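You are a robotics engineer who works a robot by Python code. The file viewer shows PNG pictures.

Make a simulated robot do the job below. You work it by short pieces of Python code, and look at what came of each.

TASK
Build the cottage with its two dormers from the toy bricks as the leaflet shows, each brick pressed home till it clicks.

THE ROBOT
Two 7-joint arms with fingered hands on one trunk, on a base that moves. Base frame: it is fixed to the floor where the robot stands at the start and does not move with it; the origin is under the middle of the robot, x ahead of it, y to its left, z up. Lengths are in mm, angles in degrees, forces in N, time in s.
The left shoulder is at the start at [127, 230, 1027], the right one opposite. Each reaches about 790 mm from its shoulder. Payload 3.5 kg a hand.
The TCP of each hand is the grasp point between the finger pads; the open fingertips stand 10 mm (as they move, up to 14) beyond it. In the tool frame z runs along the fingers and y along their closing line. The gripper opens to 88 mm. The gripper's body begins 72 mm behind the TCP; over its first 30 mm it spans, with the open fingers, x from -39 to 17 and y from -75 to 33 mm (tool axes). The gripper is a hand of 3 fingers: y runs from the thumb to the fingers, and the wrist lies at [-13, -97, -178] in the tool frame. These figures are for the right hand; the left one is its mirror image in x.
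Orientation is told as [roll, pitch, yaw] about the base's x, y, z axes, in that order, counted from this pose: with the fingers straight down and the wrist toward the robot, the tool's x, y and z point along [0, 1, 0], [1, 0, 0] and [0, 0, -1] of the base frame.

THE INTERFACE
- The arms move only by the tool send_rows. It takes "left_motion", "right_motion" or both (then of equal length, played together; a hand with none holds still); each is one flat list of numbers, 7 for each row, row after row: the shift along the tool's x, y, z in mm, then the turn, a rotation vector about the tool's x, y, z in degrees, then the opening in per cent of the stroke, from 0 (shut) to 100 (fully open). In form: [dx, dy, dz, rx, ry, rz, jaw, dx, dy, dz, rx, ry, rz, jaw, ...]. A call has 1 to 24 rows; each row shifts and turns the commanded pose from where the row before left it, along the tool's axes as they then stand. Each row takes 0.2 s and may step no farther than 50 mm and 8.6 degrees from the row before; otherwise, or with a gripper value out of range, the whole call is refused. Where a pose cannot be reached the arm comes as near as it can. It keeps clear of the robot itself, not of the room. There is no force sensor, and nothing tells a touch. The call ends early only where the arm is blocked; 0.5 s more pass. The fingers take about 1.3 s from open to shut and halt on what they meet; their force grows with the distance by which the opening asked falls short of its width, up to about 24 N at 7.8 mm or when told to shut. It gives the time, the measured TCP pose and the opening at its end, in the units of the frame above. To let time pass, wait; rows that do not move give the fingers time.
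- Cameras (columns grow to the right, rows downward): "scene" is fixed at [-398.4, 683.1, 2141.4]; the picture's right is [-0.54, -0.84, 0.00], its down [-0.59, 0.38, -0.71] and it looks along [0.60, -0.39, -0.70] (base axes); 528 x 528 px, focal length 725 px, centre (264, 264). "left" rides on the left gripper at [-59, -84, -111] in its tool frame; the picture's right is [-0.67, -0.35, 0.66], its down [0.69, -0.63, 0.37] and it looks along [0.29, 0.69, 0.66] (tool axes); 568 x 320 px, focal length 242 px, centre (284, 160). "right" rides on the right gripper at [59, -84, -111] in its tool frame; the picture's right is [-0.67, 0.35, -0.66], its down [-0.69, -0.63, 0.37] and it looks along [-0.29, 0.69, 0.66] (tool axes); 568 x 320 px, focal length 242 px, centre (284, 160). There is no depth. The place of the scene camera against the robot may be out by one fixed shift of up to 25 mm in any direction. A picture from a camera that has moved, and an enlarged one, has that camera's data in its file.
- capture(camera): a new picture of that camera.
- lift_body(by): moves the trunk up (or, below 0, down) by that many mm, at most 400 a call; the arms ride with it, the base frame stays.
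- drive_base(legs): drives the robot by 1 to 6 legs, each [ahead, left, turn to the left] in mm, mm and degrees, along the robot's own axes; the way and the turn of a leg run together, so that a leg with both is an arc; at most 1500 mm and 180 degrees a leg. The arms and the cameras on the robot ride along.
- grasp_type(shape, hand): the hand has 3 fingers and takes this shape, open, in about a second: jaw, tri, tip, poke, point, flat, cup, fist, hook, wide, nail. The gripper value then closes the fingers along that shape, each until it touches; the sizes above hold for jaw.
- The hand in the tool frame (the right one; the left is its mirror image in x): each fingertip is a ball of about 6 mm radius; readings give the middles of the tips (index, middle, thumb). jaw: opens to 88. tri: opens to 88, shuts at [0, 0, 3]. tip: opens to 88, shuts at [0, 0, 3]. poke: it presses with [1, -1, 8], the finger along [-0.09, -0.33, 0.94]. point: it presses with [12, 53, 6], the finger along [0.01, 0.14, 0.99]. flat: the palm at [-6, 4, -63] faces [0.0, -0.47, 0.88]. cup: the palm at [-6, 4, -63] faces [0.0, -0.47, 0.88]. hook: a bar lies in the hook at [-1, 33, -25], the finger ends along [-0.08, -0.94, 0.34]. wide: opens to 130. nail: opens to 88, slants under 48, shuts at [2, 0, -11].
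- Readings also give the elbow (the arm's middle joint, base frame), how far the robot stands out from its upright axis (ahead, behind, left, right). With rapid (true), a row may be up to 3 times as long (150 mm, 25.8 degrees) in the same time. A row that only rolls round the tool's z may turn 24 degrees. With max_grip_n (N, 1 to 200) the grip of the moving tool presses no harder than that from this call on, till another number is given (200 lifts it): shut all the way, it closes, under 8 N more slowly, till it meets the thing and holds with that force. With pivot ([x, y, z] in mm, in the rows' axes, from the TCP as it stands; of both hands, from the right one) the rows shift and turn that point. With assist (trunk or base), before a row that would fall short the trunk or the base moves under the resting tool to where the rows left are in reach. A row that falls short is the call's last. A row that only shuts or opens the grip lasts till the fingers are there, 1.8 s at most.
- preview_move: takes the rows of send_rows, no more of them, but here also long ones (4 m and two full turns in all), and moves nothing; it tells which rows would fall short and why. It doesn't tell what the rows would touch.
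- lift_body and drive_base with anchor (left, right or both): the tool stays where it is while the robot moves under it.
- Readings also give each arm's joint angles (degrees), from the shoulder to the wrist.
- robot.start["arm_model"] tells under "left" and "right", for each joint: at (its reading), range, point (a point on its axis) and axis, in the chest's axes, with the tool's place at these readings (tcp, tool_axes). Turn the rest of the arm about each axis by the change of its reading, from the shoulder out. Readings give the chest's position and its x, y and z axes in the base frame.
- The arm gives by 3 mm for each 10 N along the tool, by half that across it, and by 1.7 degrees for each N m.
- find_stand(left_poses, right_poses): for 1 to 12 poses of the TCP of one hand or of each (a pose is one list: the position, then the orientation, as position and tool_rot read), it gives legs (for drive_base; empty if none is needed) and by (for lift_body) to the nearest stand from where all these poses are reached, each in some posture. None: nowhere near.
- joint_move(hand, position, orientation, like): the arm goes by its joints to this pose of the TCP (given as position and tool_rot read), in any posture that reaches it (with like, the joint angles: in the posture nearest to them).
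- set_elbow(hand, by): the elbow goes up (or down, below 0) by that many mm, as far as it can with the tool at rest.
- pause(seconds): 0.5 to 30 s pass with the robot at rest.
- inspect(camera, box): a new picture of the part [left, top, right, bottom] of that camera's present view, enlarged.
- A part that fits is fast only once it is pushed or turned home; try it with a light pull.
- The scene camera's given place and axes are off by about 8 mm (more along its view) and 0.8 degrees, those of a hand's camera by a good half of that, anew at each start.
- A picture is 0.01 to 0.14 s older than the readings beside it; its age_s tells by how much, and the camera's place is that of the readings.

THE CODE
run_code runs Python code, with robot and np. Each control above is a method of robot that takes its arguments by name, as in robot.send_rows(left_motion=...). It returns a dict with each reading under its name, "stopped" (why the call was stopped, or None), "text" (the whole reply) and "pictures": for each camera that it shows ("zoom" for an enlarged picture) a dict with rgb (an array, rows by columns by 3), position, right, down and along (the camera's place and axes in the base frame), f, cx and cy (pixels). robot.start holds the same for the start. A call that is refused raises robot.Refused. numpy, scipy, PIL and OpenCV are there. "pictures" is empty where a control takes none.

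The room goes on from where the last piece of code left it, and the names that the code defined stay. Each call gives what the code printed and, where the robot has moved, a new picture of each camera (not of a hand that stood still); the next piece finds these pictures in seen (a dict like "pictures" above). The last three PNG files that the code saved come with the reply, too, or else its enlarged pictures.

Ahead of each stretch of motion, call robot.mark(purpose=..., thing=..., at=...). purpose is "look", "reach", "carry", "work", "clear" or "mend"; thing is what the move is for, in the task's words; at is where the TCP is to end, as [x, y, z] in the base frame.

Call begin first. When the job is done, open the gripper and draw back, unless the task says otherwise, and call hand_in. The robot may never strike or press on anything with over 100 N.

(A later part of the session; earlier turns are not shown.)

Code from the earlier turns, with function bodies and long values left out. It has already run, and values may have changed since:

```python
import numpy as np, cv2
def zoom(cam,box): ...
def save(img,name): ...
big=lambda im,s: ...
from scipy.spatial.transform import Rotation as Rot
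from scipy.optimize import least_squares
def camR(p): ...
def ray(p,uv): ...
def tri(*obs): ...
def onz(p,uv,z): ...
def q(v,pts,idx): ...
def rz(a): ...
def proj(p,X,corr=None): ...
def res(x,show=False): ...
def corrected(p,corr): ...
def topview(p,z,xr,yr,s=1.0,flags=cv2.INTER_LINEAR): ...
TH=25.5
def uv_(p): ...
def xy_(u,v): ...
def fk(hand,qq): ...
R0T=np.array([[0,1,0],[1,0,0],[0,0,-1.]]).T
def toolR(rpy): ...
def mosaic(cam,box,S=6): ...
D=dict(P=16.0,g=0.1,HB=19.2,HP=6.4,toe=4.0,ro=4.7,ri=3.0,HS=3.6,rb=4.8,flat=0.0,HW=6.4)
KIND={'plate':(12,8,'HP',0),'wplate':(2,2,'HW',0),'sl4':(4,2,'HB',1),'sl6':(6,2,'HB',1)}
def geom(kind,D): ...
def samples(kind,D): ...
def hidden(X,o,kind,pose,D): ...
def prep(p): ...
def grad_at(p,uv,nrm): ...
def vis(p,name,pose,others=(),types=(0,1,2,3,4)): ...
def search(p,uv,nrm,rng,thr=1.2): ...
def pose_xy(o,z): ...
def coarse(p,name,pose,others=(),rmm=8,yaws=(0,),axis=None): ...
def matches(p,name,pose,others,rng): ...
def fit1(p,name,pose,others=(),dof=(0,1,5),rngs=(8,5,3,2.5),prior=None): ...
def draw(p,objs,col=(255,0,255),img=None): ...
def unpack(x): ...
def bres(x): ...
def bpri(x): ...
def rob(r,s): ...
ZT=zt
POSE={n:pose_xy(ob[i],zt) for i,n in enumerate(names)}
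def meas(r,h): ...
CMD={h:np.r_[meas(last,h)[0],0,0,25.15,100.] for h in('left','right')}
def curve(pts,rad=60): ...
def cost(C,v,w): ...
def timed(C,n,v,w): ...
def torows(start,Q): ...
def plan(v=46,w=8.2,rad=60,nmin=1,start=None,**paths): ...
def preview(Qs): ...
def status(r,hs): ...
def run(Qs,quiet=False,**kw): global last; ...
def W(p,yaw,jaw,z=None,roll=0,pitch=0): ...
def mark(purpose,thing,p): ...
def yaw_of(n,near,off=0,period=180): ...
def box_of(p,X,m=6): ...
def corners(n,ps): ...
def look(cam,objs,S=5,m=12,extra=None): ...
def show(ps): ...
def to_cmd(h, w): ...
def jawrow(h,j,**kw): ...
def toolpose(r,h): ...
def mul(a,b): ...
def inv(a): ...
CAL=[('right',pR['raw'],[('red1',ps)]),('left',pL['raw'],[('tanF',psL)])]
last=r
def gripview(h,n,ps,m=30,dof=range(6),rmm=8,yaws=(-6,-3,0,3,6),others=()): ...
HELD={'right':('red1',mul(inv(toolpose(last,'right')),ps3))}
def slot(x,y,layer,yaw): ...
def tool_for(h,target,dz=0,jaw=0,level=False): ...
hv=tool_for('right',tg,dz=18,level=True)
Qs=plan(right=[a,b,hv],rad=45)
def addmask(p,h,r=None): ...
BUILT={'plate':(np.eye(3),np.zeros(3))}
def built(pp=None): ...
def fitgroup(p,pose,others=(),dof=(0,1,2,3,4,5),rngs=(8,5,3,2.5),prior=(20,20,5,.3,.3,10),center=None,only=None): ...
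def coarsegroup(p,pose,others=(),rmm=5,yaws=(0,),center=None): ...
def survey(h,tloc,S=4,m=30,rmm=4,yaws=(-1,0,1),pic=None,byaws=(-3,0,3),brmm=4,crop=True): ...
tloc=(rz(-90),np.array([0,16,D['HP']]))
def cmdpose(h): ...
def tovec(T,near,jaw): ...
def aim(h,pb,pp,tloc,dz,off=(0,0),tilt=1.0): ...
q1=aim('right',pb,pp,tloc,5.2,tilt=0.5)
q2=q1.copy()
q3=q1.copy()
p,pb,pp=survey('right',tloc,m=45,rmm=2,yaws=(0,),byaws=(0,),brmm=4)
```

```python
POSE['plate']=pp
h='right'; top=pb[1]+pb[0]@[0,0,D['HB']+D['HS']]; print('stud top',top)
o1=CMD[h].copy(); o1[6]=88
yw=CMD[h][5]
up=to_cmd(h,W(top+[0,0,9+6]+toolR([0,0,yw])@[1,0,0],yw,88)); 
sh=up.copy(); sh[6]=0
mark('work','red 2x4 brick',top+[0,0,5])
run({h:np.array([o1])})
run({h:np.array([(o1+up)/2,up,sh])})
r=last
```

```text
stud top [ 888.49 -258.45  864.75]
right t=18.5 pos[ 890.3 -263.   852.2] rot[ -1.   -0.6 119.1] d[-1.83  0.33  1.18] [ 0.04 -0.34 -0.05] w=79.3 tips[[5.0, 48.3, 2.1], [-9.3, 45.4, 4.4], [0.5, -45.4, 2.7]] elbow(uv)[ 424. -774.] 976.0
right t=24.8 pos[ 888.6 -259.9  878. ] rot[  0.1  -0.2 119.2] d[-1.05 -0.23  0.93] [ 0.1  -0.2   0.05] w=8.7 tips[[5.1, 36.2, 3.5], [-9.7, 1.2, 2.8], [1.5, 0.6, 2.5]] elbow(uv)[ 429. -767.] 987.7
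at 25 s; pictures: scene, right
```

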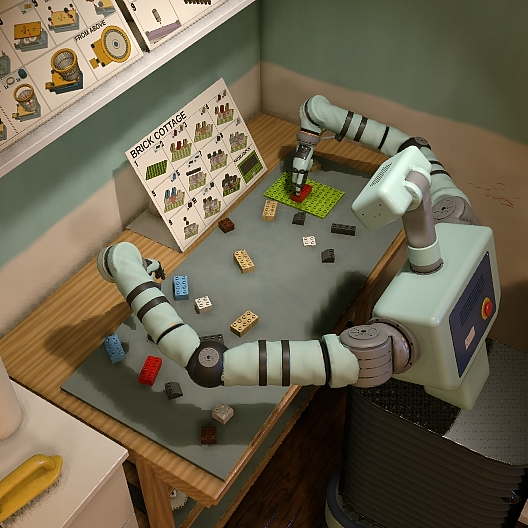

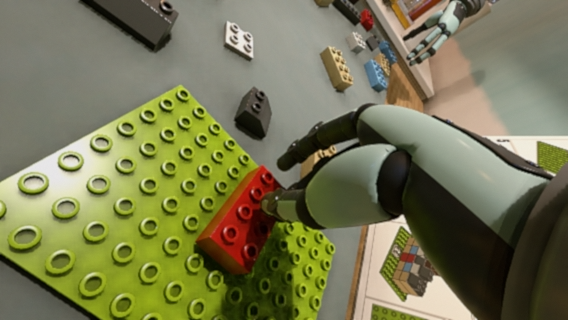

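```python
print(last['text'])
HELD['right']=('red1',mul(inv(toolpose(last,'right')),pb))
p,pb,pp=survey('right',tloc,S=5,m=60,rmm=2,yaws=(0,),byaws=(0,),brmm=4)
save(p,'z.png')
```

```text
clock: 24.8
left_position: [726.1, 278.4, 908.5]
left_tool_rot: [-0.1, 0.2, -49.4]
left_gripper_width: 87.8
left_shape: jaw
left_fingertips: [[-5.3, 49.6, 2.0], [8.6, 50.2, 3.0], [0.4, -50.2, 0.6]]
left_joint angles: [90.7, 60.0, -43.9, 62.8, 138.9, -102.4, -19.2]
left_elbow: [397.0, 302.7, 1009.1]
right_position: [888.6, -259.9, 878.0]
right_tool_rot: [0.1, -0.2, 119.2]
right_gripper_width: 8.7
right_shape: jaw
right_fingertips: [[5.1, 36.2, 3.5], [-9.7, 1.2, 2.8], [1.5, 0.6, 2.5]]
right_joint angles: [76.0, 70.8, -35.6, 74.6, 154.4, -115.6, -31.4]
right_elbow: [717.5, -507.7, 987.7]
right joints allow a turn about the tool's z of: [160.0, -10.0]
trunk travel left (down, up): [-100.0, 355.0]
robot x, y, heading: [228.7, -225.0, 25.1]
stands out: [704.0, 241.0, 479.0, 535.0]
chest position: [295.0, -194.1, 1009.9]
chest axes: [[0.8556, 0.4011, -0.3273], [-0.4243, 0.9055, 0.0003], [0.2965, 0.1386, 0.9449]]
brick {'n': 317, 'inl': 292, 'med': 0.34} in hand [ -0.52  -1.01  35.87 179.46   0.53 -86.25]
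plate [ 896.3  -274.89  832.93   -0.08   -0.03   25.59] {'n': 1226, 'inl': 1040, 'med': 0.52}
brick vs slot (plate axes): shift [ 0.05 -0.02  3.37] turn [-0.26  0.68 -0.14]
at 25 s; pictures: o.png, z.png
```

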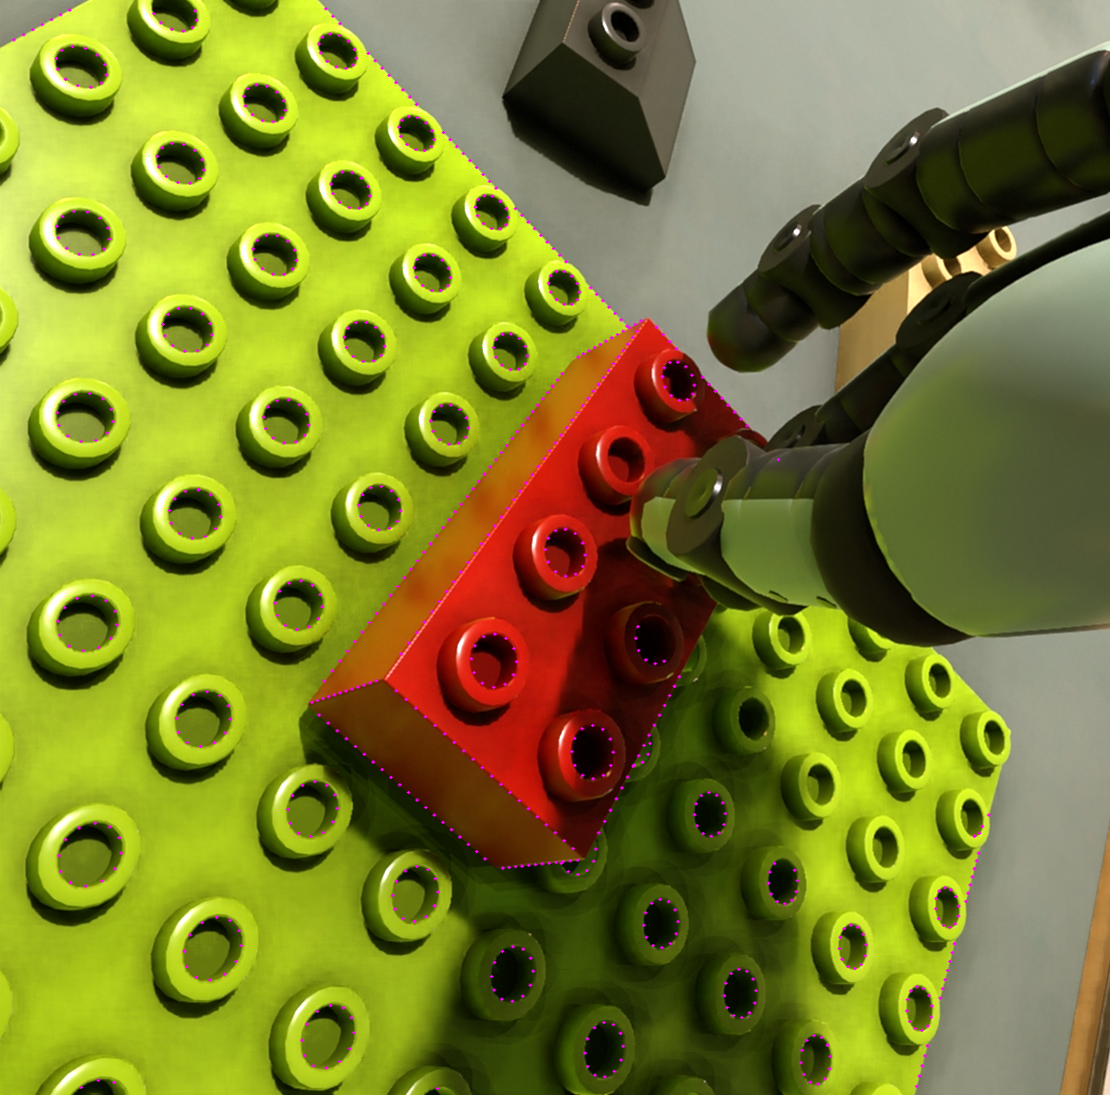

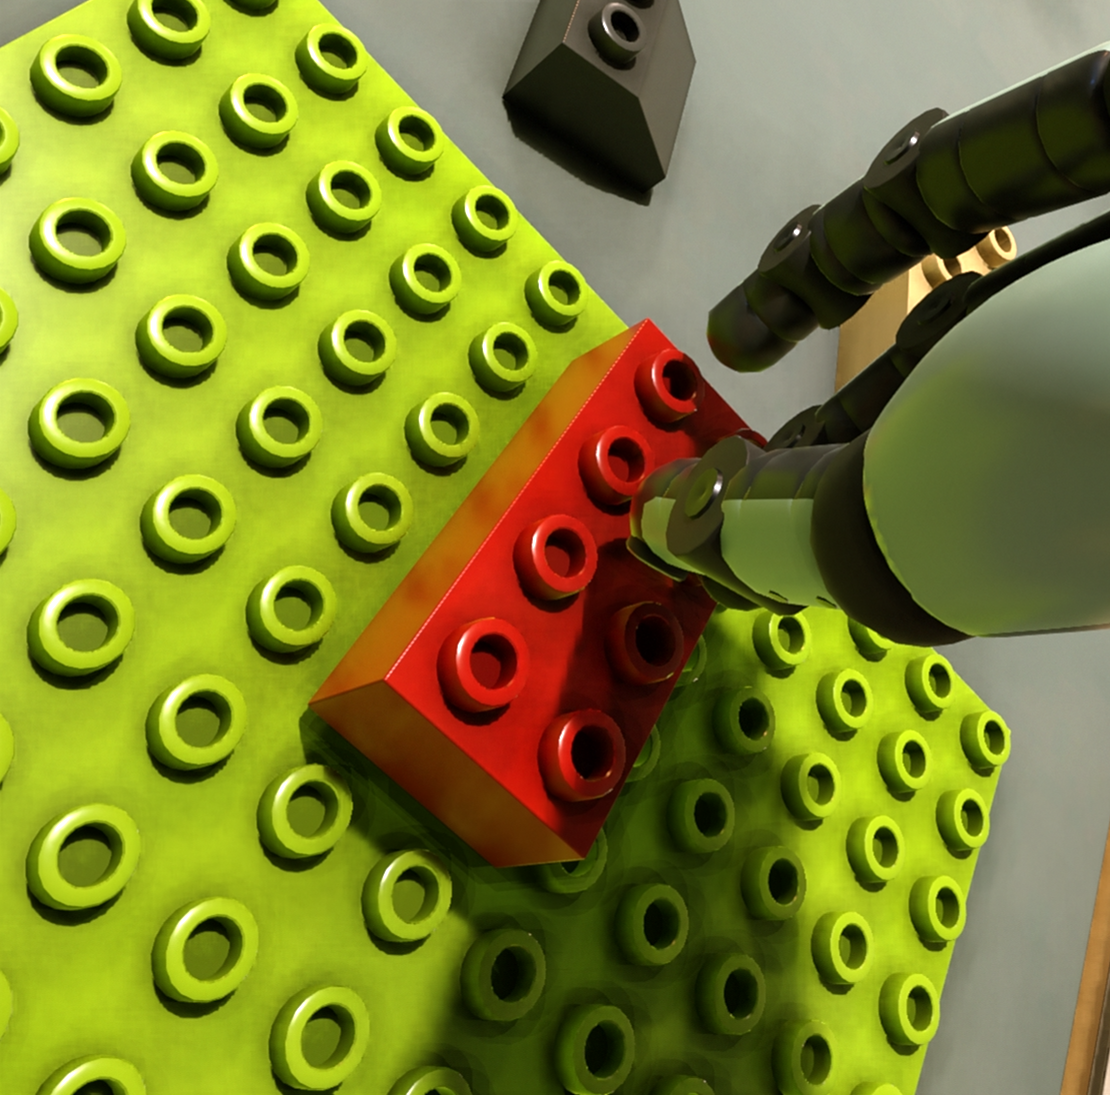

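```python
POSE['plate']=pp
q0=CMD[h].copy(); q0[:3]+=toolR(q0[3:6])@[2.5,-1.5,0]
Q=[]
for dz in(3,7,11,14): a=q0.copy(); a[2]-=dz; Q.append(a)
run({h:np.array(Q)})
HELD['right']=('red1',mul(inv(toolpose(last,'right')),(pb[0],pb[1]-[0,0,1.7])))
p,pb,pp=survey('right',tloc,S=5,m=40,rmm=2,yaws=(0,),byaws=(0,),brmm=3)
```

```text
right t=26.5 pos[ 888.6 -259.7  868.7] rot[ -0.5  -0.3 119.2] d[0.4  2.5  5.63] [-0.5  -0.3   0.05] w=0.1 tips[[5.5, 10.2, 4.0], [-9.7, 1.2, 2.8], [0.2, -2.1, 2.5]] elbow(uv)[ 428. -771.] 983.0
brick {'n': 258, 'inl': 229, 'med': 0.27} in hand [  0.45  -0.35  27.86 179.44   3.26 -86.  ]
plate [ 895.36 -274.44  833.6    -0.19   -0.1    25.46] {'n': 950, 'inl': 832, 'med': 0.53}
brick vs slot (plate axes): shift [ 0.05 -0.02  1.45] turn [-2.74  0.19 -0.29]
at 27 s; pictures: scene, right, o.png
```

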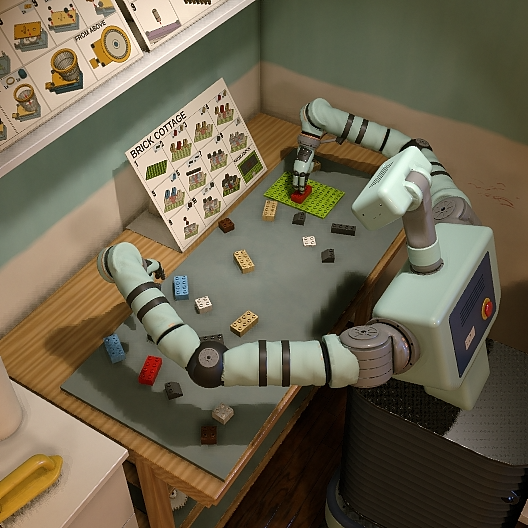

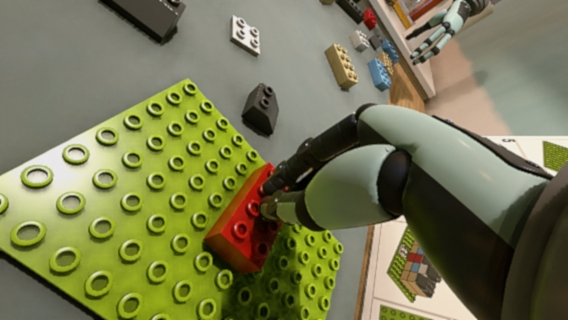

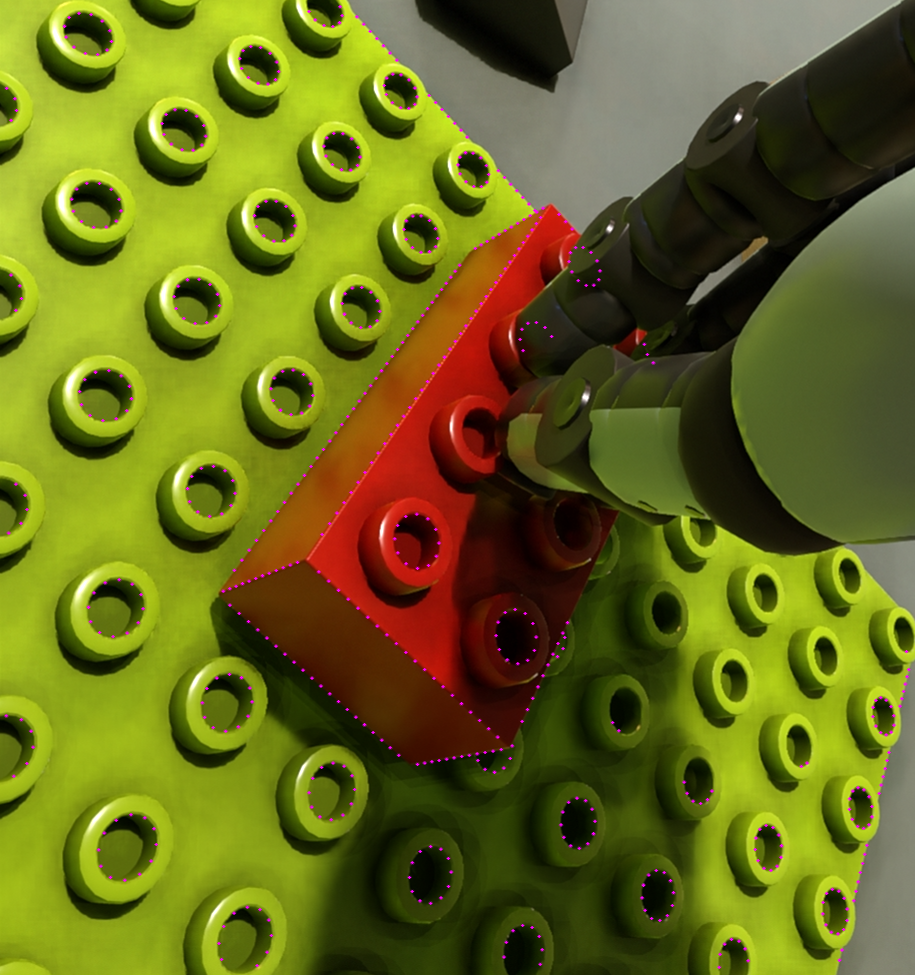

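```python
q0=CMD[h].copy(); Q=[]
for dz in(3,6): a=q0.copy(); a[2]-=dz; a[:3]+=toolR(q0[3:6])@[0,-dz/2,0]; Q.append(a)
run({h:np.array(Q)})
HELD['right']=('red1',mul(inv(toolpose(last,'right')),mul(pp,(tloc[0],tloc[1]+[0,0,.7]))))
p,pb,pp=survey('right',tloc,S=5,m=40,rmm=2,yaws=(0,),byaws=(0,),brmm=3)
```

```text
right t=27.4 pos[ 888.6 -264.8  861.4] rot[  0.   -0.1 119.2] d[-1.06  0.02  4.33] [ 0.   -0.1   0.05] w=0.1 tips[[4.1, -6.5, -2.9], [-7.9, -8.8, -3.3], [-1.2, 22.2, -10.1]] elbow(uv)[ 428. -773.] 981.2
brick {'n': 68, 'inl': 39, 'med': 0.93} in hand [ -3.04   8.45  20.18 179.31  -0.01 -86.16]
plate [ 898.48 -273.52  833.09   -0.38   -0.1    25.34] {'n': 187, 'inl': 113, 'med': 1.02}
brick vs slot (plate axes): shift [-2.72  4.72  2.45] turn [0.49 0.8  0.03]
at 28 s; pictures: scene, right, o.png
```

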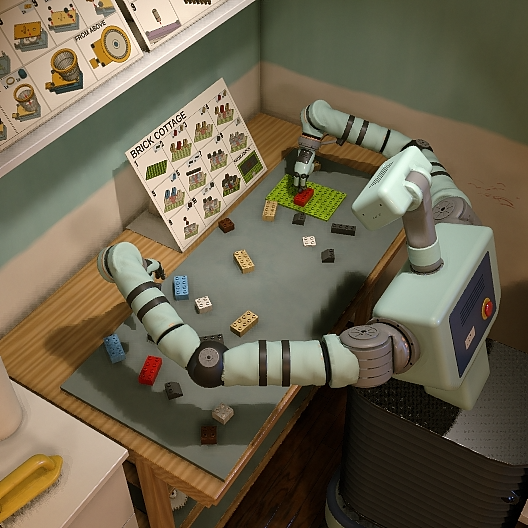

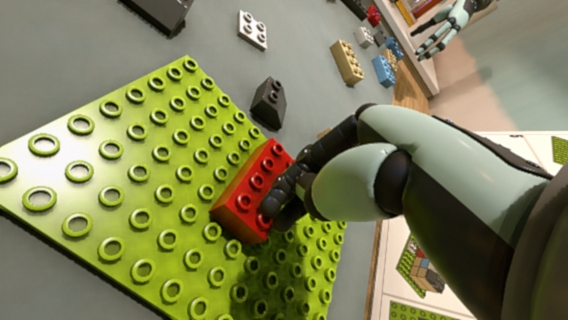

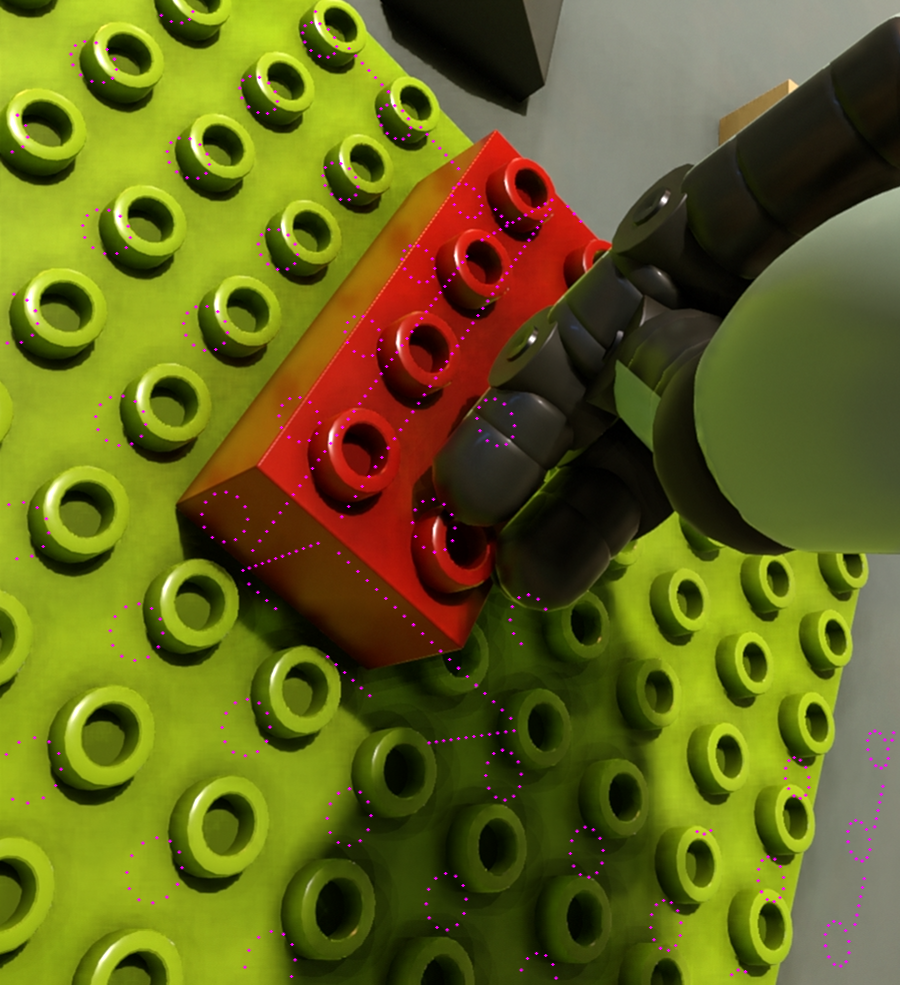

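```python
print(last['text'])
p=look('right',[('plate',POSE['plate'])],S=4,m=10); addmask(p,'right')
pb0=mul(POSE['plate'],tloc)
pb,sc=coarse(p,'red1',pb0,rmm=18,yaws=range(-10,11,2)); pb,i1=fit1(p,'red1',pb,dof=range(6),rngs=(12,8,5,3,2.5)); print(show(pb),i1)
pp0=mul(pb,inv(tloc)); pp0=(rz(show(pp0)[5]),np.r_[pp0[1][:2],833])
pp=coarsegroup(p,pp0,[('red1',pb)],rmm=3,yaws=(-1,0,1),center=pb[1]); pp,i2=fitgroup(p,pp,[('red1',pb)],center=pb[1]); print(show(pp),i2)
rel=mul(inv(mul(pp,tloc)),pb); print(tloc[0]@rel[1],tloc[0]@np.degrees(Rot.from_matrix(rel[0]).as_rotvec()))
save(draw(p,built(pp)+[('red1',pb)]),'o.png')
```

```text
clock: 27.4
left_position: [724.1, 278.9, 908.7]
left_tool_rot: [-0.1, 0.2, -49.4]
left_gripper_width: 87.8
left_shape: jaw
left_fingertips: [[-5.3, 49.6, 2.0], [8.6, 50.2, 3.0], [0.4, -50.2, 0.6]]
left_joint angles: [90.7, 59.9, -43.9, 62.7, 138.9, -102.4, -19.3]
left_elbow: [397.0, 302.7, 1009.1]
right_position: [888.6, -264.8, 861.4]
right_tool_rot: [0.0, -0.1, 119.2]
right_gripper_width: 0.1
right_shape: jaw
right_fingertips: [[4.1, -6.5, -2.9], [-7.9, -8.8, -3.3], [-1.2, 22.2, -10.1]]
right_joint angles: [73.2, 70.8, -34.7, 75.2, 152.8, -114.0, -33.7]
right_elbow: [718.7, -513.6, 981.2]
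right joints allow a turn about the tool's z of: [160.0, -10.0]
trunk travel left (down, up): [-100.0, 355.0]
robot x, y, heading: [228.7, -225.0, 25.1]
stands out: [704.0, 241.0, 479.0, 538.0]
chest position: [294.0, -193.9, 1009.6]
chest axes: [[0.8558, 0.4011, -0.3267], [-0.4244, 0.9055, 0.0], [0.2959, 0.1386, 0.9451]]
[ 875.89 -258.48  839.2    -0.01    0.03  -62.53] {'n': 319, 'inl': 284, 'med': 0.3}
[ 883.33 -272.58  832.61   -0.19    0.07   27.75] {'n': 1841, 'inl': 1602, 'med': 0.52}
[-0.02 -0.09  0.8 ] [ 0.22 -0.06 -0.27]
at 28 s; pictures: o.png
```

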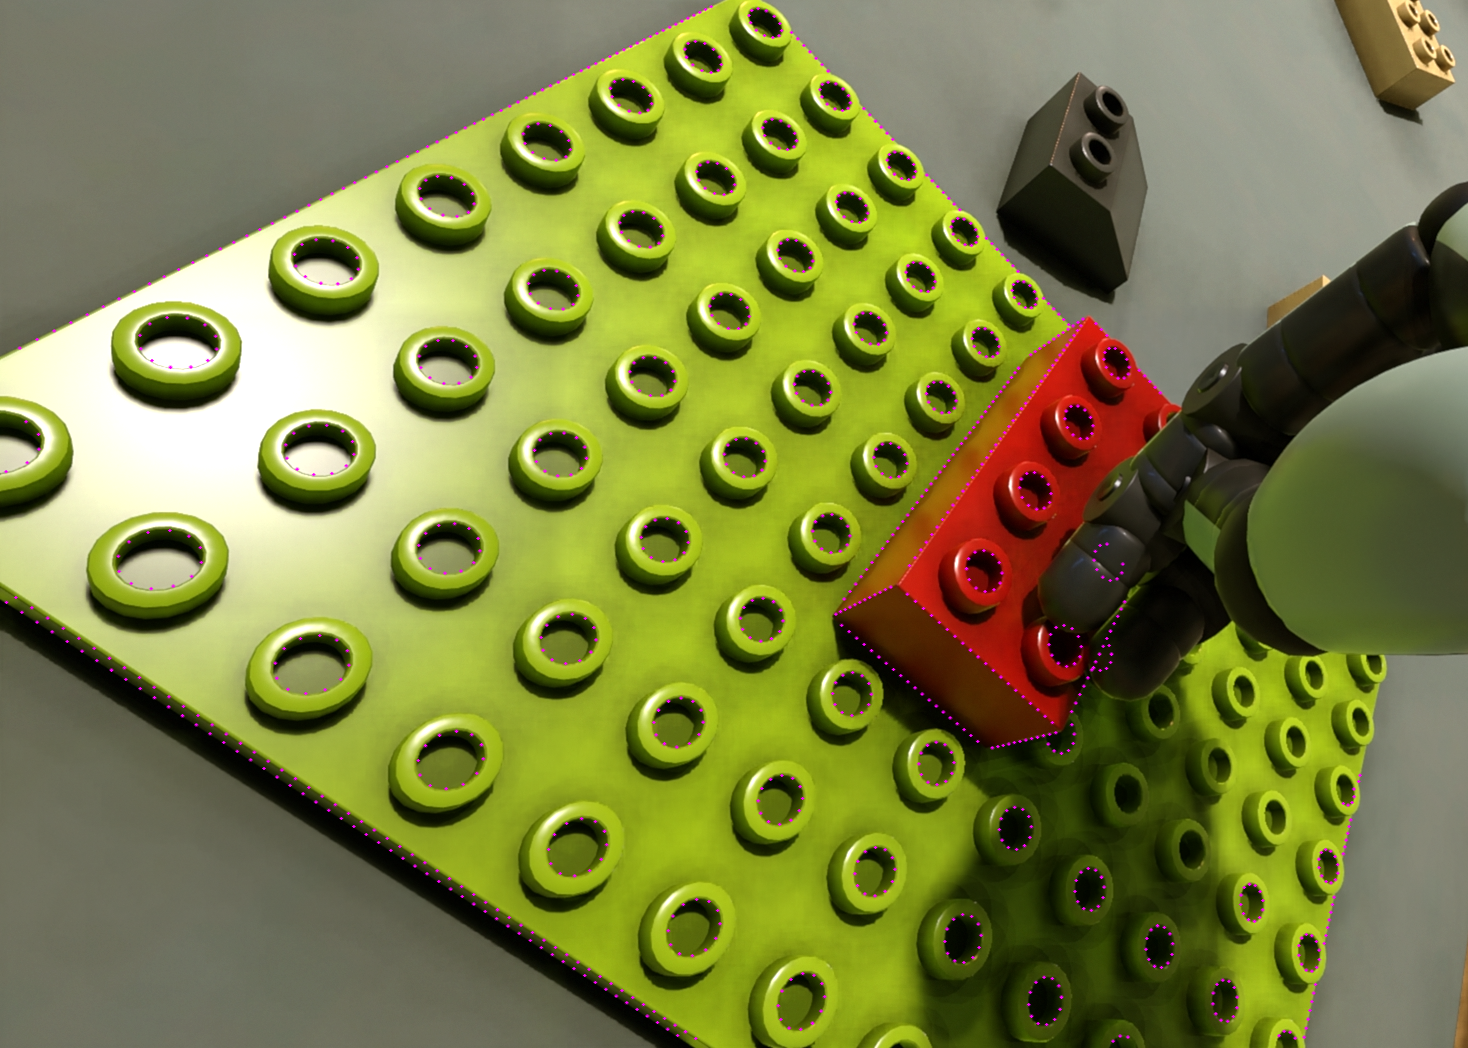

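```python
POSE['plate']=pp; POSE['red1']=pb
yw=yaw_of('red1',119); ctr=pb[1]+toolR([0,0,yw])@[1,0,0]
a=CMD[h].copy(); a[2]+=14
b=W(ctr+[.8,0,0],yw,100,884)
mark('reach','red 2x4 brick',b)
a2=a.copy(); a2[2]+=10; a2[6]=50
run({h:np.array([a,a2,b,b])})
print(last['text'][-300:])
```

```text
right t=28.9 pos[ 874.9 -259.4  885.4] rot[  0.2   0.  117.3] d[-0.91 -0.46  1.4 ] [ 0.2   0.   -0.17] w=40.3 tips[[5.0, 34.8, 4.3], [-9.6, 33.1, 4.0], [-0.5, -29.4, 2.6]] elbow(uv)[ 422. -779.] 991.5
about the tool's z of: [160.0, -10.0]
trunk travel left (down, up): [-100.0, 355.0]
robot x, y, heading: [228.7, -225.0, 25.1]
stands out: [704.0, 241.0, 479.0, 543.0]
chest position: [295.2, -192.6, 1010.0]
chest axes: [[0.8555, 0.4011, -0.3274], [-0.4244, 0.9055, 0.0003], [0.2966, 0.1387, 0.9449]]
at 29 s; pictures: scene, right
```

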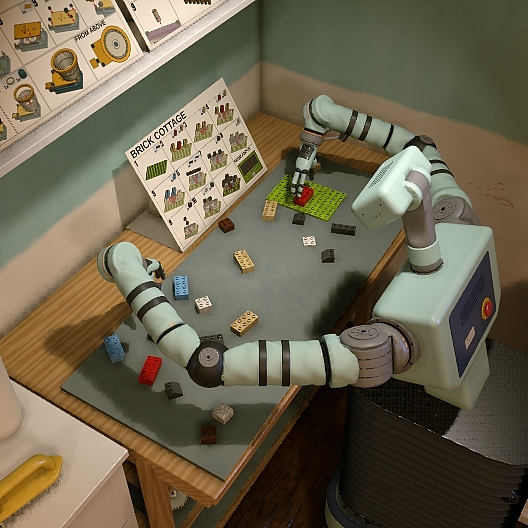

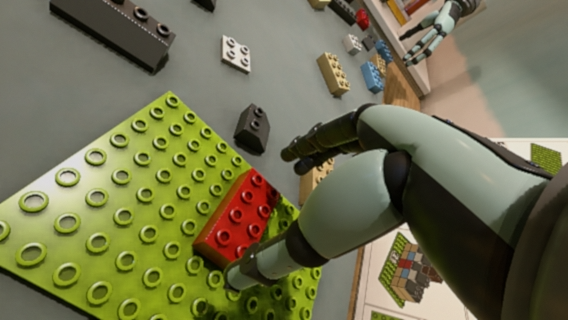

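```python
def check(h,n,tloc,S=5,m=45,rmm=3,dz=0.5,yaws=(-1,0,1),img='o.png',pic=None,mask=True):
    tg=mul(POSE['plate'],(tloc[0],tloc[1]+[0,0,dz])); p=pic or look(h,[(n,tg)],S=S,m=m)
    if mask and h!='scene': addmask(p,h)
    sv=BUILT.pop(n,None)
    pp=coarsegroup(p,POSE['plate'],[(n,tg)],rmm=rmm,yaws=yaws,center=tg[1]); tg=mul(pp,(tloc[0],tloc[1]+[0,0,dz]))
    pp,i2=fitgroup(p,pp,[(n,tg)],center=tg[1]); tg=mul(pp,(tloc[0],tloc[1]+[0,0,dz])); oth=built(pp)
    best=None
    for z in(0,1.5,3.2):
        s=fit1(p,n,mul(pp,(tloc[0],tloc[1]+[0,0,z])),oth,dof=range(6),rngs=(10,7,5,3,2.5),prior=[3,3,5,4,4,3])
        if s and(best is None or s[1]['inl']>best[1]['inl']): best=s
    pb,i1=best; rel=mul(inv(mul(pp,tloc)),pb)
    print('plate',show(pp),i2); print(n,i1,'vs slot: shift',tloc[0]@rel[1],'turn',tloc[0]@np.degrees(Rot.from_matrix(rel[0]).as_rotvec()))
    if img: save(draw(p,oth+[(n,pb)]),img)
    if sv is not None: BUILT[n]=sv
    return p,pb,pp
p,pb,pp=check('right','red1',tloc,S=6,m=40)
save(p,'z.png')
```

```text
plate [ 881.57 -272.68  832.97   -0.08   -0.07   27.85] {'n': 974, 'inl': 822, 'med': 0.6}
red1 {'n': 363, 'inl': 325, 'med': 0.44} vs slot: shift [ 0.01 -0.02  0.73] turn [ 0.23  0.05 -0.28]
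at 29 s; pictures: o.png, z.png
```

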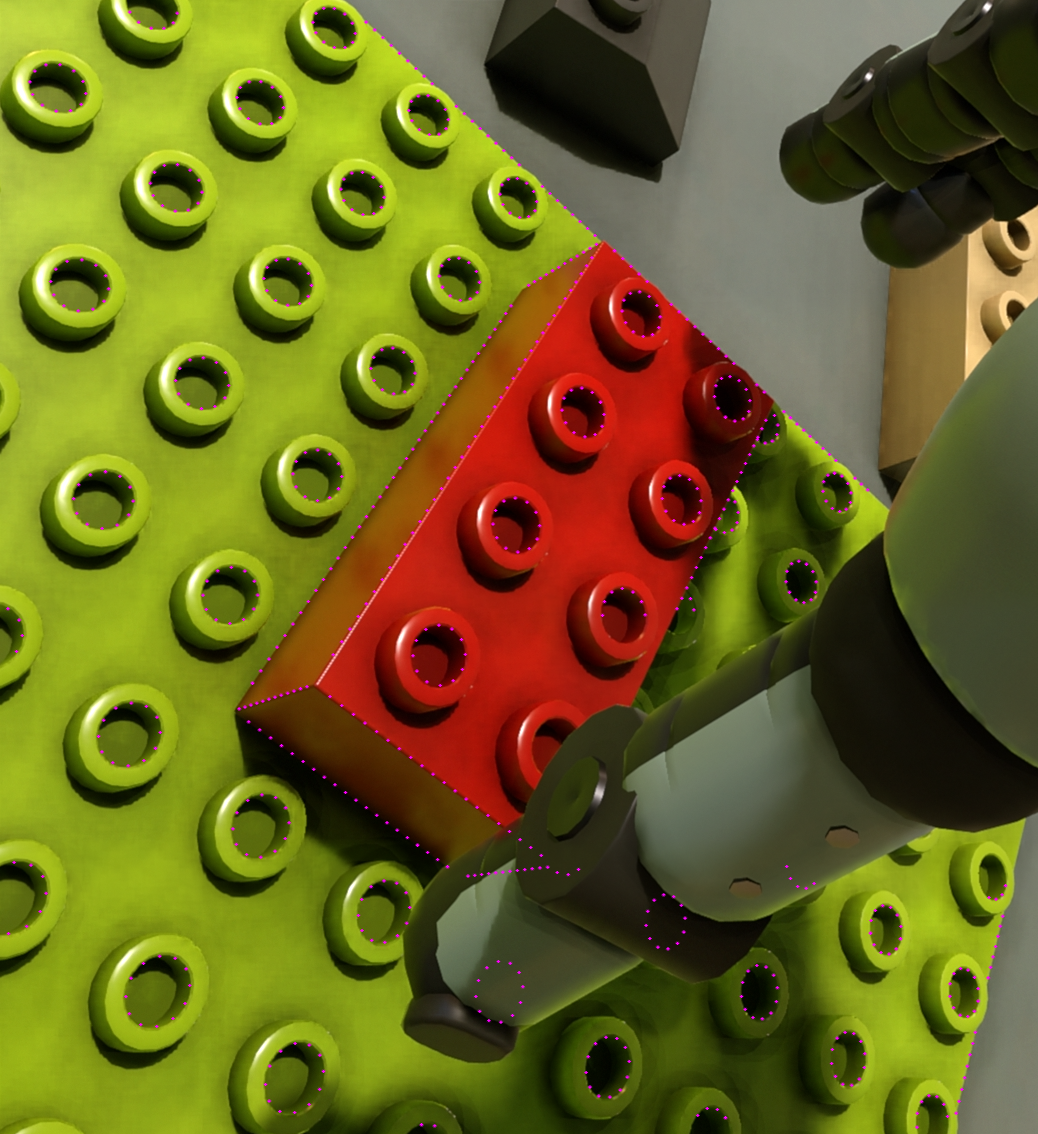

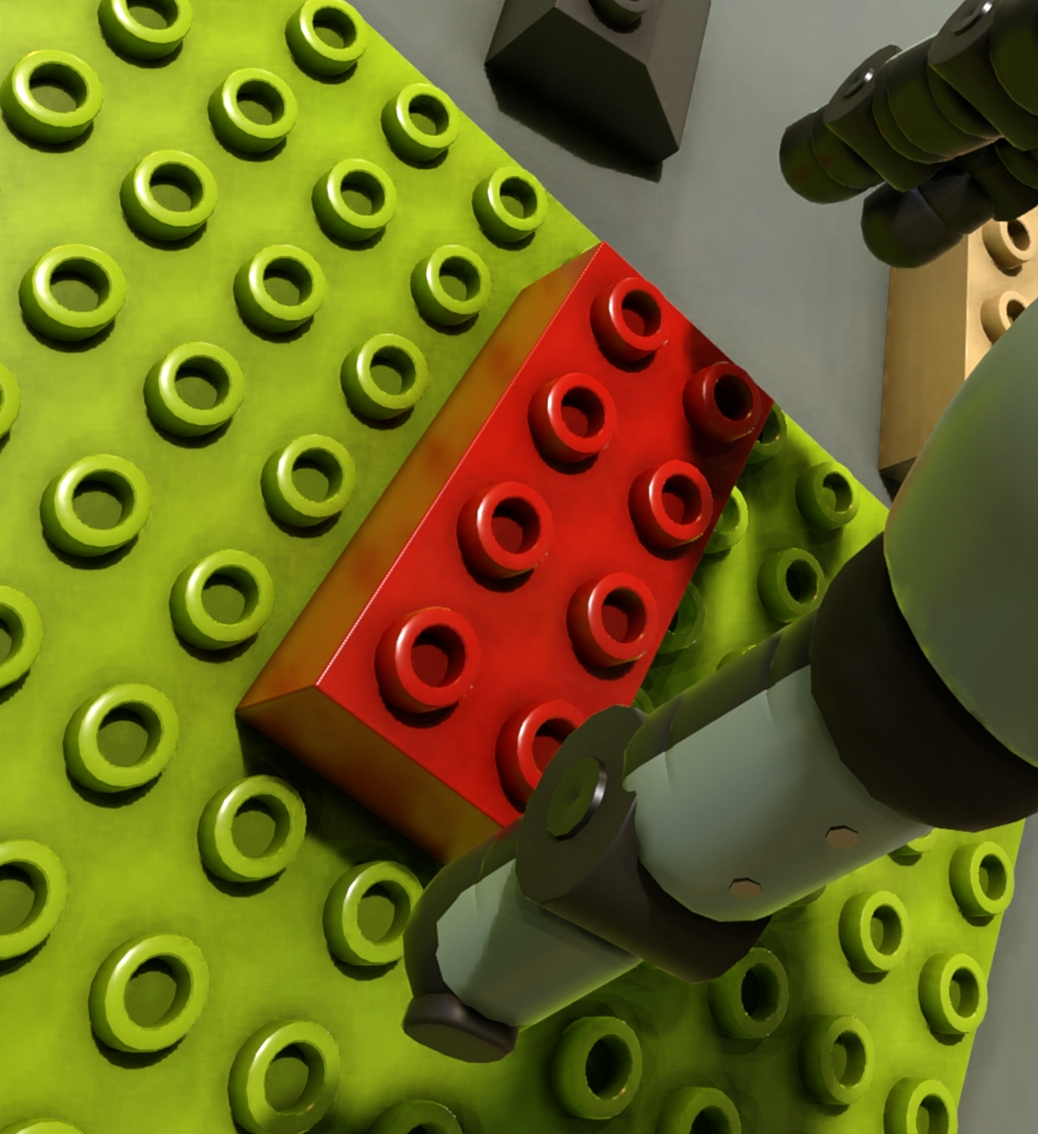

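```python
POSE['plate']=pp; POSE['red1']=pb
yw=yaw_of('red1',119); ctr=pb[1]+toolR([0,0,yw])@[1,-1,0]
g=to_cmd(h,W(ctr+[0,0,13.5],yw,100))
mark('reach','red 2x4 brick',g)
run(plan(right=[g],v=18))
r=jawrow(h,0,max_grip_n=14)
r=robot.pause(seconds=0.5); last=r; status(r,[h])
```

```text
right t=30.0 pos[ 872.7 -259.6  852.5] rot[  0.2  -0.1 117.3] d[-1.89 -0.17  0.88] [ 0.2  -0.1  -0.28] w=82.8 tips[[5.2, 49.3, 2.6], [-9.2, 49.5, 2.8], [0.2, -51.8, 1.0]] elbow(uv)[ 416. -776.] 973.3
right t=31.3 pos[ 872.3 -258.5  854.7] rot[  0.2  -0.1 117.3] d[-2.29  0.93  3.08] [ 0.2  -0.1  -0.28] w=55.1 tips[[4.7, 33.2, 2.8], [-9.2, 34.7, 2.5], [0.2, -35.9, 1.5]] elbow(uv)[ 414. -777.] 973.9
right t=31.8 pos[ 872.3 -258.5  854.6] rot[  0.1  -0.1 117.3] d[-2.29  0.93  2.98] [ 0.1  -0.1  -0.28] w=54.0 tips[[5.3, 33.1, 2.5], [-8.9, 31.9, 2.6], [-0.3, -37.1, 2.3]] elbow(uv)[ 414. -777.] 973.9
at 32 s; pictures: scene, right
```

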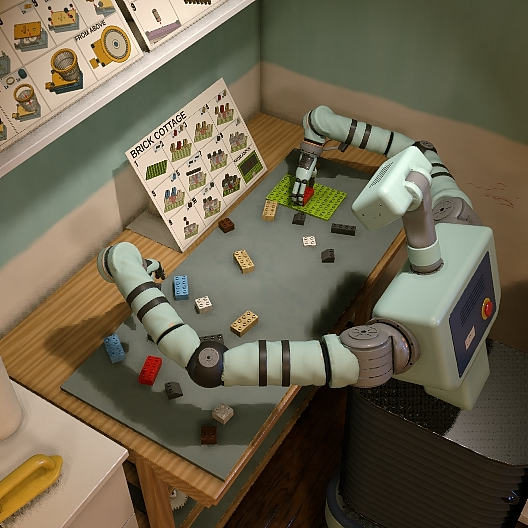

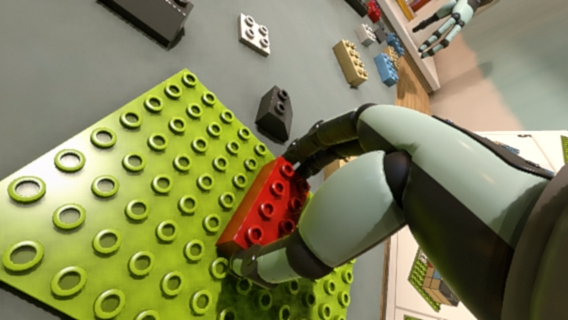

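```python
T0=toolpose(last,h); inP=mul(inv(T0),POSE['plate'])
q0=CMD[h].copy(); Q=[]
for dz in(4,12,24,36,42): a=q0.copy(); a[2]+=dz; Q.append(a)
mark('work','red 2x4 brick on the base plate',Q[-1])
run({h:np.array(Q)})
BUILT['red1']=(tloc[0],tloc[1]+[0,0,.6])
T=toolpose(last,h); pp0=mul(T,inP); p=addmask(look(h,[('plate',pp0)],S=3,m=10),h)
pp=coarsegroup(p,pp0,rmm=5,yaws=(-2,0,2)); pp,i2=fitgroup(p,pp,rngs=(14,10,8,5,3,2.5),prior=(20,20,20,5,5,10)); print(show(pp0),show(pp),i2)
save(draw(p,built(pp)),'o.png')
```

```text
right t=33.5 pos[ 874.3 -259.7  896.1] rot[  0.2   0.  117.3] d[-0.29 -0.27  2.48] [ 0.2   0.   -0.28] w=52.0 tips[[4.5, 31.3, 2.7], [-8.9, 31.9, 2.6], [-0.3, -32.5, 3.0]] elbow(uv)[ 423. -779.] 995.3
[ 883.56 -273.93  874.5    -0.18    0.03   27.85] [ 882.44 -274.46  873.79   -0.52    0.14   27.49] {'n': 1916, 'inl': 1707, 'med': 0.43}
at 33 s; pictures: scene, right, o.png
```

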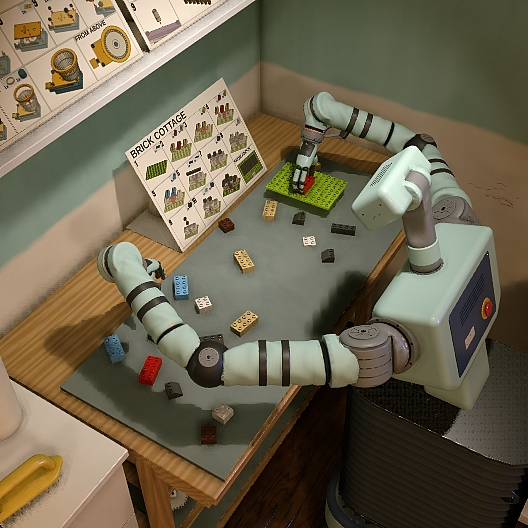

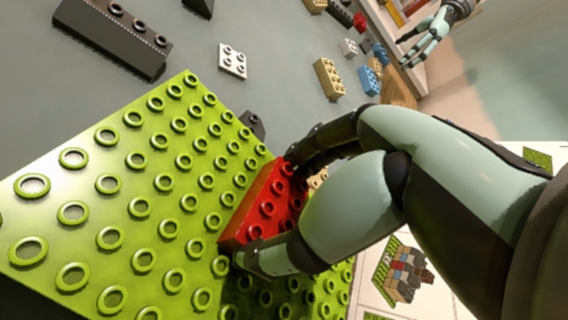

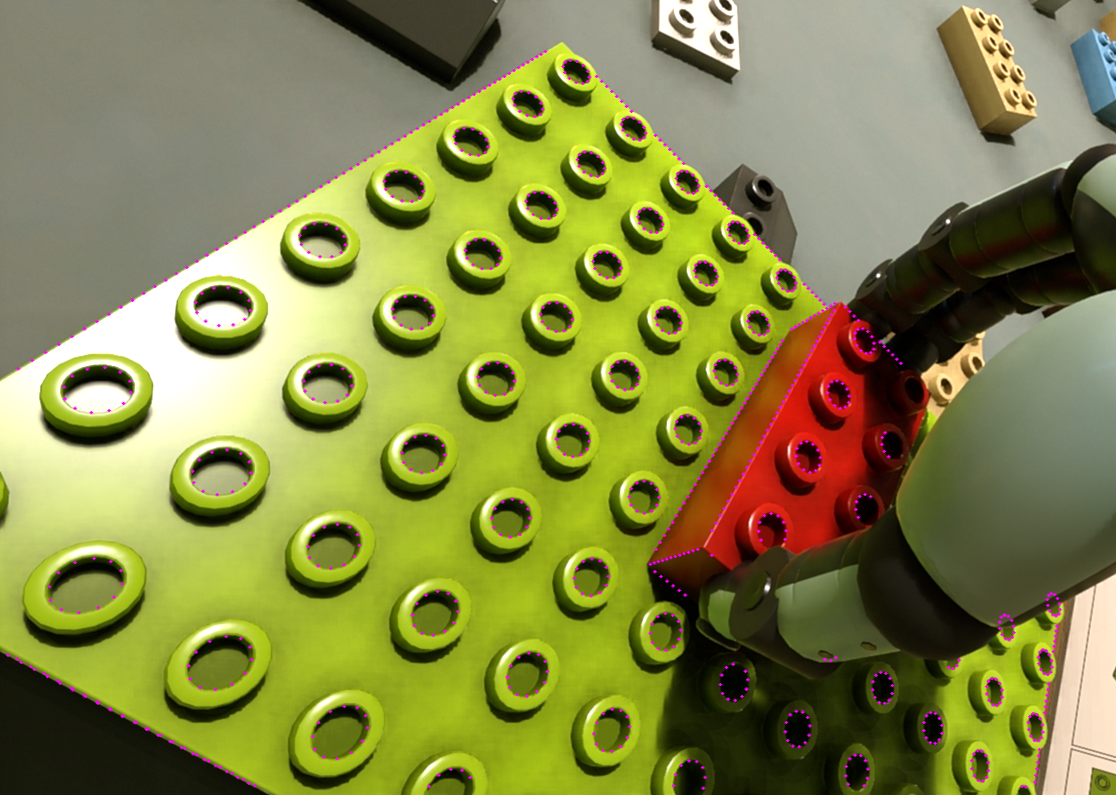

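```python
HELD['right']=('plate',mul(inv(toolpose(last,'right')),pp))
dest=(rz(TH-90),np.r_[xy_(545,-300),ZT])
hv=tool_for('right',dest,dz=5,level=True); hv[2]-=2
b=hv.copy(); b[2]=CMD['right'][2]+2
ywL=yaw_of('tanF',-49); gL=W(POSE['tanF'][1]+[1.16,-.13,.88]+toolR([0,0,ywL])@[-1,0,0]+[0,0,15],ywL,100)
Qs=plan(right=[b,hv],left=[gL],v=36,w=7,rad=25); _=preview(Qs); print(hv)
```

```text
16 rows: every row is in reach
left fingertips at the last pose, as now bent (base frame): [[754.0, 237.0, 846.0], [766.0, 246.0, 845.0], [694.0, 316.0, 847.0]]
right fingertips at the last pose, as now bent (base frame): [[661.0, -10.0, 857.0], [668.0, -22.0, 857.0], [605.0, -42.0, 857.0]]
[636.06 -28.46 857.99   0.     0.    25.31   0.  ]
at 33 s; pictures: scene
```

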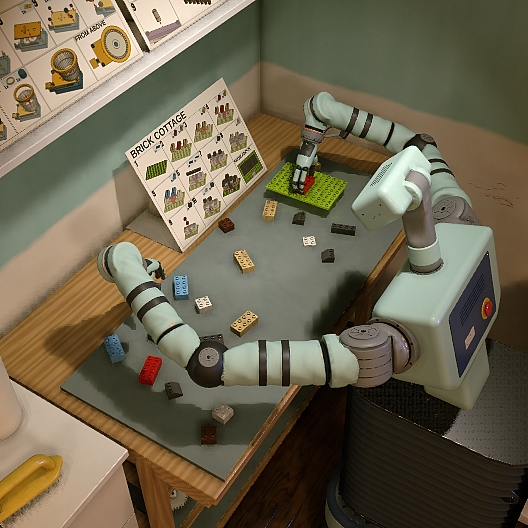

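```python
e=hv.copy(); e[2]-=6.5
Qs['right']=np.vstack([Qs['right'],(hv+e)/2,e]); Qs['left']=np.vstack([Qs['left'],gL,gL])
mark('carry','base plate',e)
run(Qs)
T=toolpose(last,h); pp0=mul(T,HELD[h][1]); p=addmask(look(h,[('plate',pp0)],S=3,m=10),h)
pp=coarsegroup(p,pp0,rmm=5,yaws=(-2,0,2)); pp,i2=fitgroup(p,pp,rngs=(14,10,8,5,3,2.5),prior=(20,20,20,5,5,10)); print(show(pp0),show(pp),i2)
```

```text
right t=37.5 pos[634.1 -26.2 855.6] rot[ 0.1 -0.2 25.2] d[-1.96  2.26  4.11] [ 0.1  -0.2  -0.11] w=53.3 tips[[4.3, 32.3, 4.2], [-8.9, 31.9, 2.6], [-0.3, -32.5, 3.0]] elbow(uv)[ 531. -581.] 1080.0
left t=37.5 pos[726.6 277.8 848.3] rot[ -0.2   0.2 -49.4] d[0.61 0.9  1.07] [-0.2   0.2  -0.02] w=87.8 tips[[-5.3, 49.6, 2.0], [8.6, 50.2, 3.0], [0.4, -50.2, 0.6]] elbow(uv)[485. 110.] 976.2
[619.14 -33.79 833.23  -0.32   0.04 -64.61] [618.44 -36.03 833.17  -0.21   0.12 -64.78] {'n': 1881, 'inl': 1655, 'med': 0.44}
at 41 s; pictures: scene, right, left, 296_zoom.png, 297_zoom.png, 298_zoom.png
```

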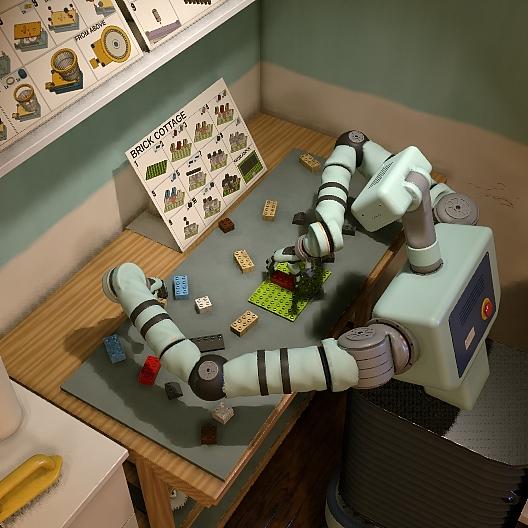

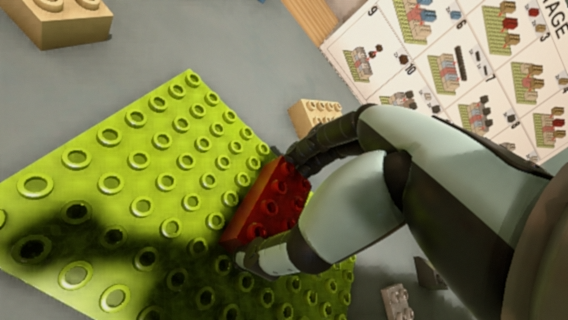

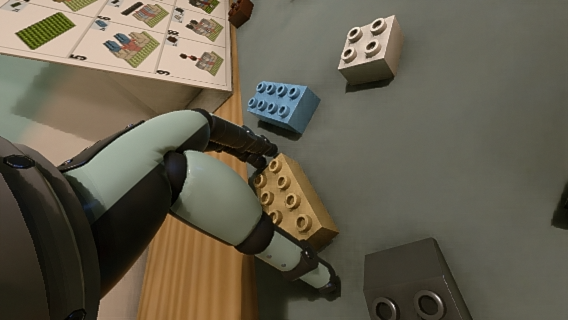

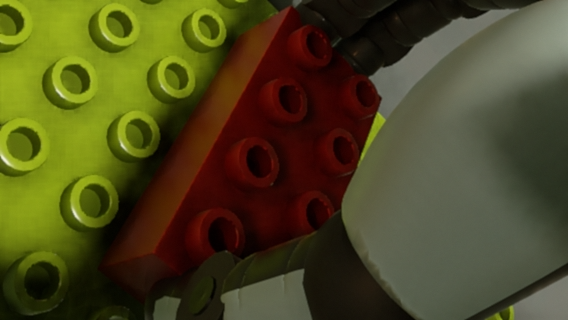

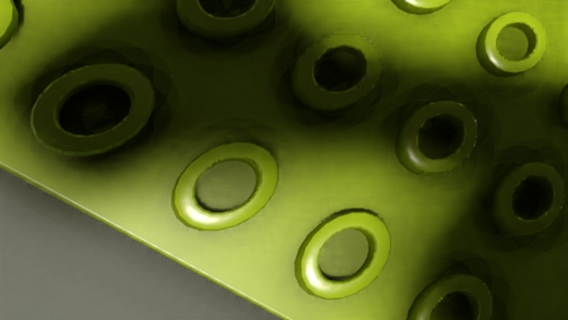

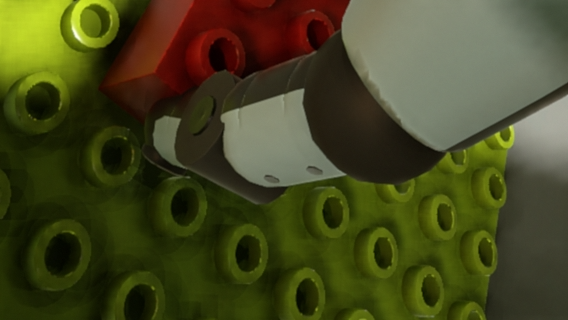

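```python
POSE['plate']=(rz(show(pp)[5]),np.r_[pp[1][:2],ZT]); del HELD['right']
a=CMD['right'].copy(); a[6]=95; b=CMD['left'].copy(); b[6]=0
mark('reach','tan 2x4 brick',b)
run({'right':np.array([a]),'left':np.array([b])},max_grip_n=8)
def inhand(h,n,ps,rmm=6,yaws=(-6,-3,0,3,6),img='o.png'):
    p=addmask(look(h,[(n,ps)],S=5,m=20),h)
    ps2,sc=coarse(p,n,ps,rmm=rmm,yaws=yaws); ps2,info=fit1(p,n,ps2,dof=range(6),rngs=(14,10,8,5,3,2.5))
    HELD[h]=(n,mul(inv(toolpose(last,h)),ps2)); print(n,show(ps2),info,'in hand',show(HELD[h][1]))
    if img: save(cv2.resize(draw(p,[(n,ps2)]),None,fx=.7,fy=.7,interpolation=cv2.INTER_AREA),img)
    return ps2
ps=inhand('left','tanF',POSE['tanF'])
```

```text
right t=43.3 pos[634.6 -28.2 853.3] rot[ 0.1 -0.1 25.2] d[-1.46  0.26  1.81] [ 0.1  -0.1  -0.11] w=80.7 tips[[5.0, 46.6, 2.6], [-8.3, 46.5, 3.5], [0.9, -49.3, 1.2]] elbow(uv)[ 531. -584.] 1077.6
left t=43.3 pos[726.  278.2 848.1] rot[ -0.1   0.1 -49.4] d[0.01 1.3  0.87] [-0.1   0.1  -0.02] w=54.8 tips[[-5.1, 31.4, 2.9], [8.7, 28.5, 4.5], [0.5, -39.2, 1.8]] elbow(uv)[485. 110.] 976.2
tanF [723.46 281.35 832.58   0.1    0.07 -48.18] {'n': 263, 'inl': 252, 'med': 0.29} in hand [   0.15   -4.01   15.53 -179.8     0.04   88.78]
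at 43 s; pictures: scene, right, left, o.png
```

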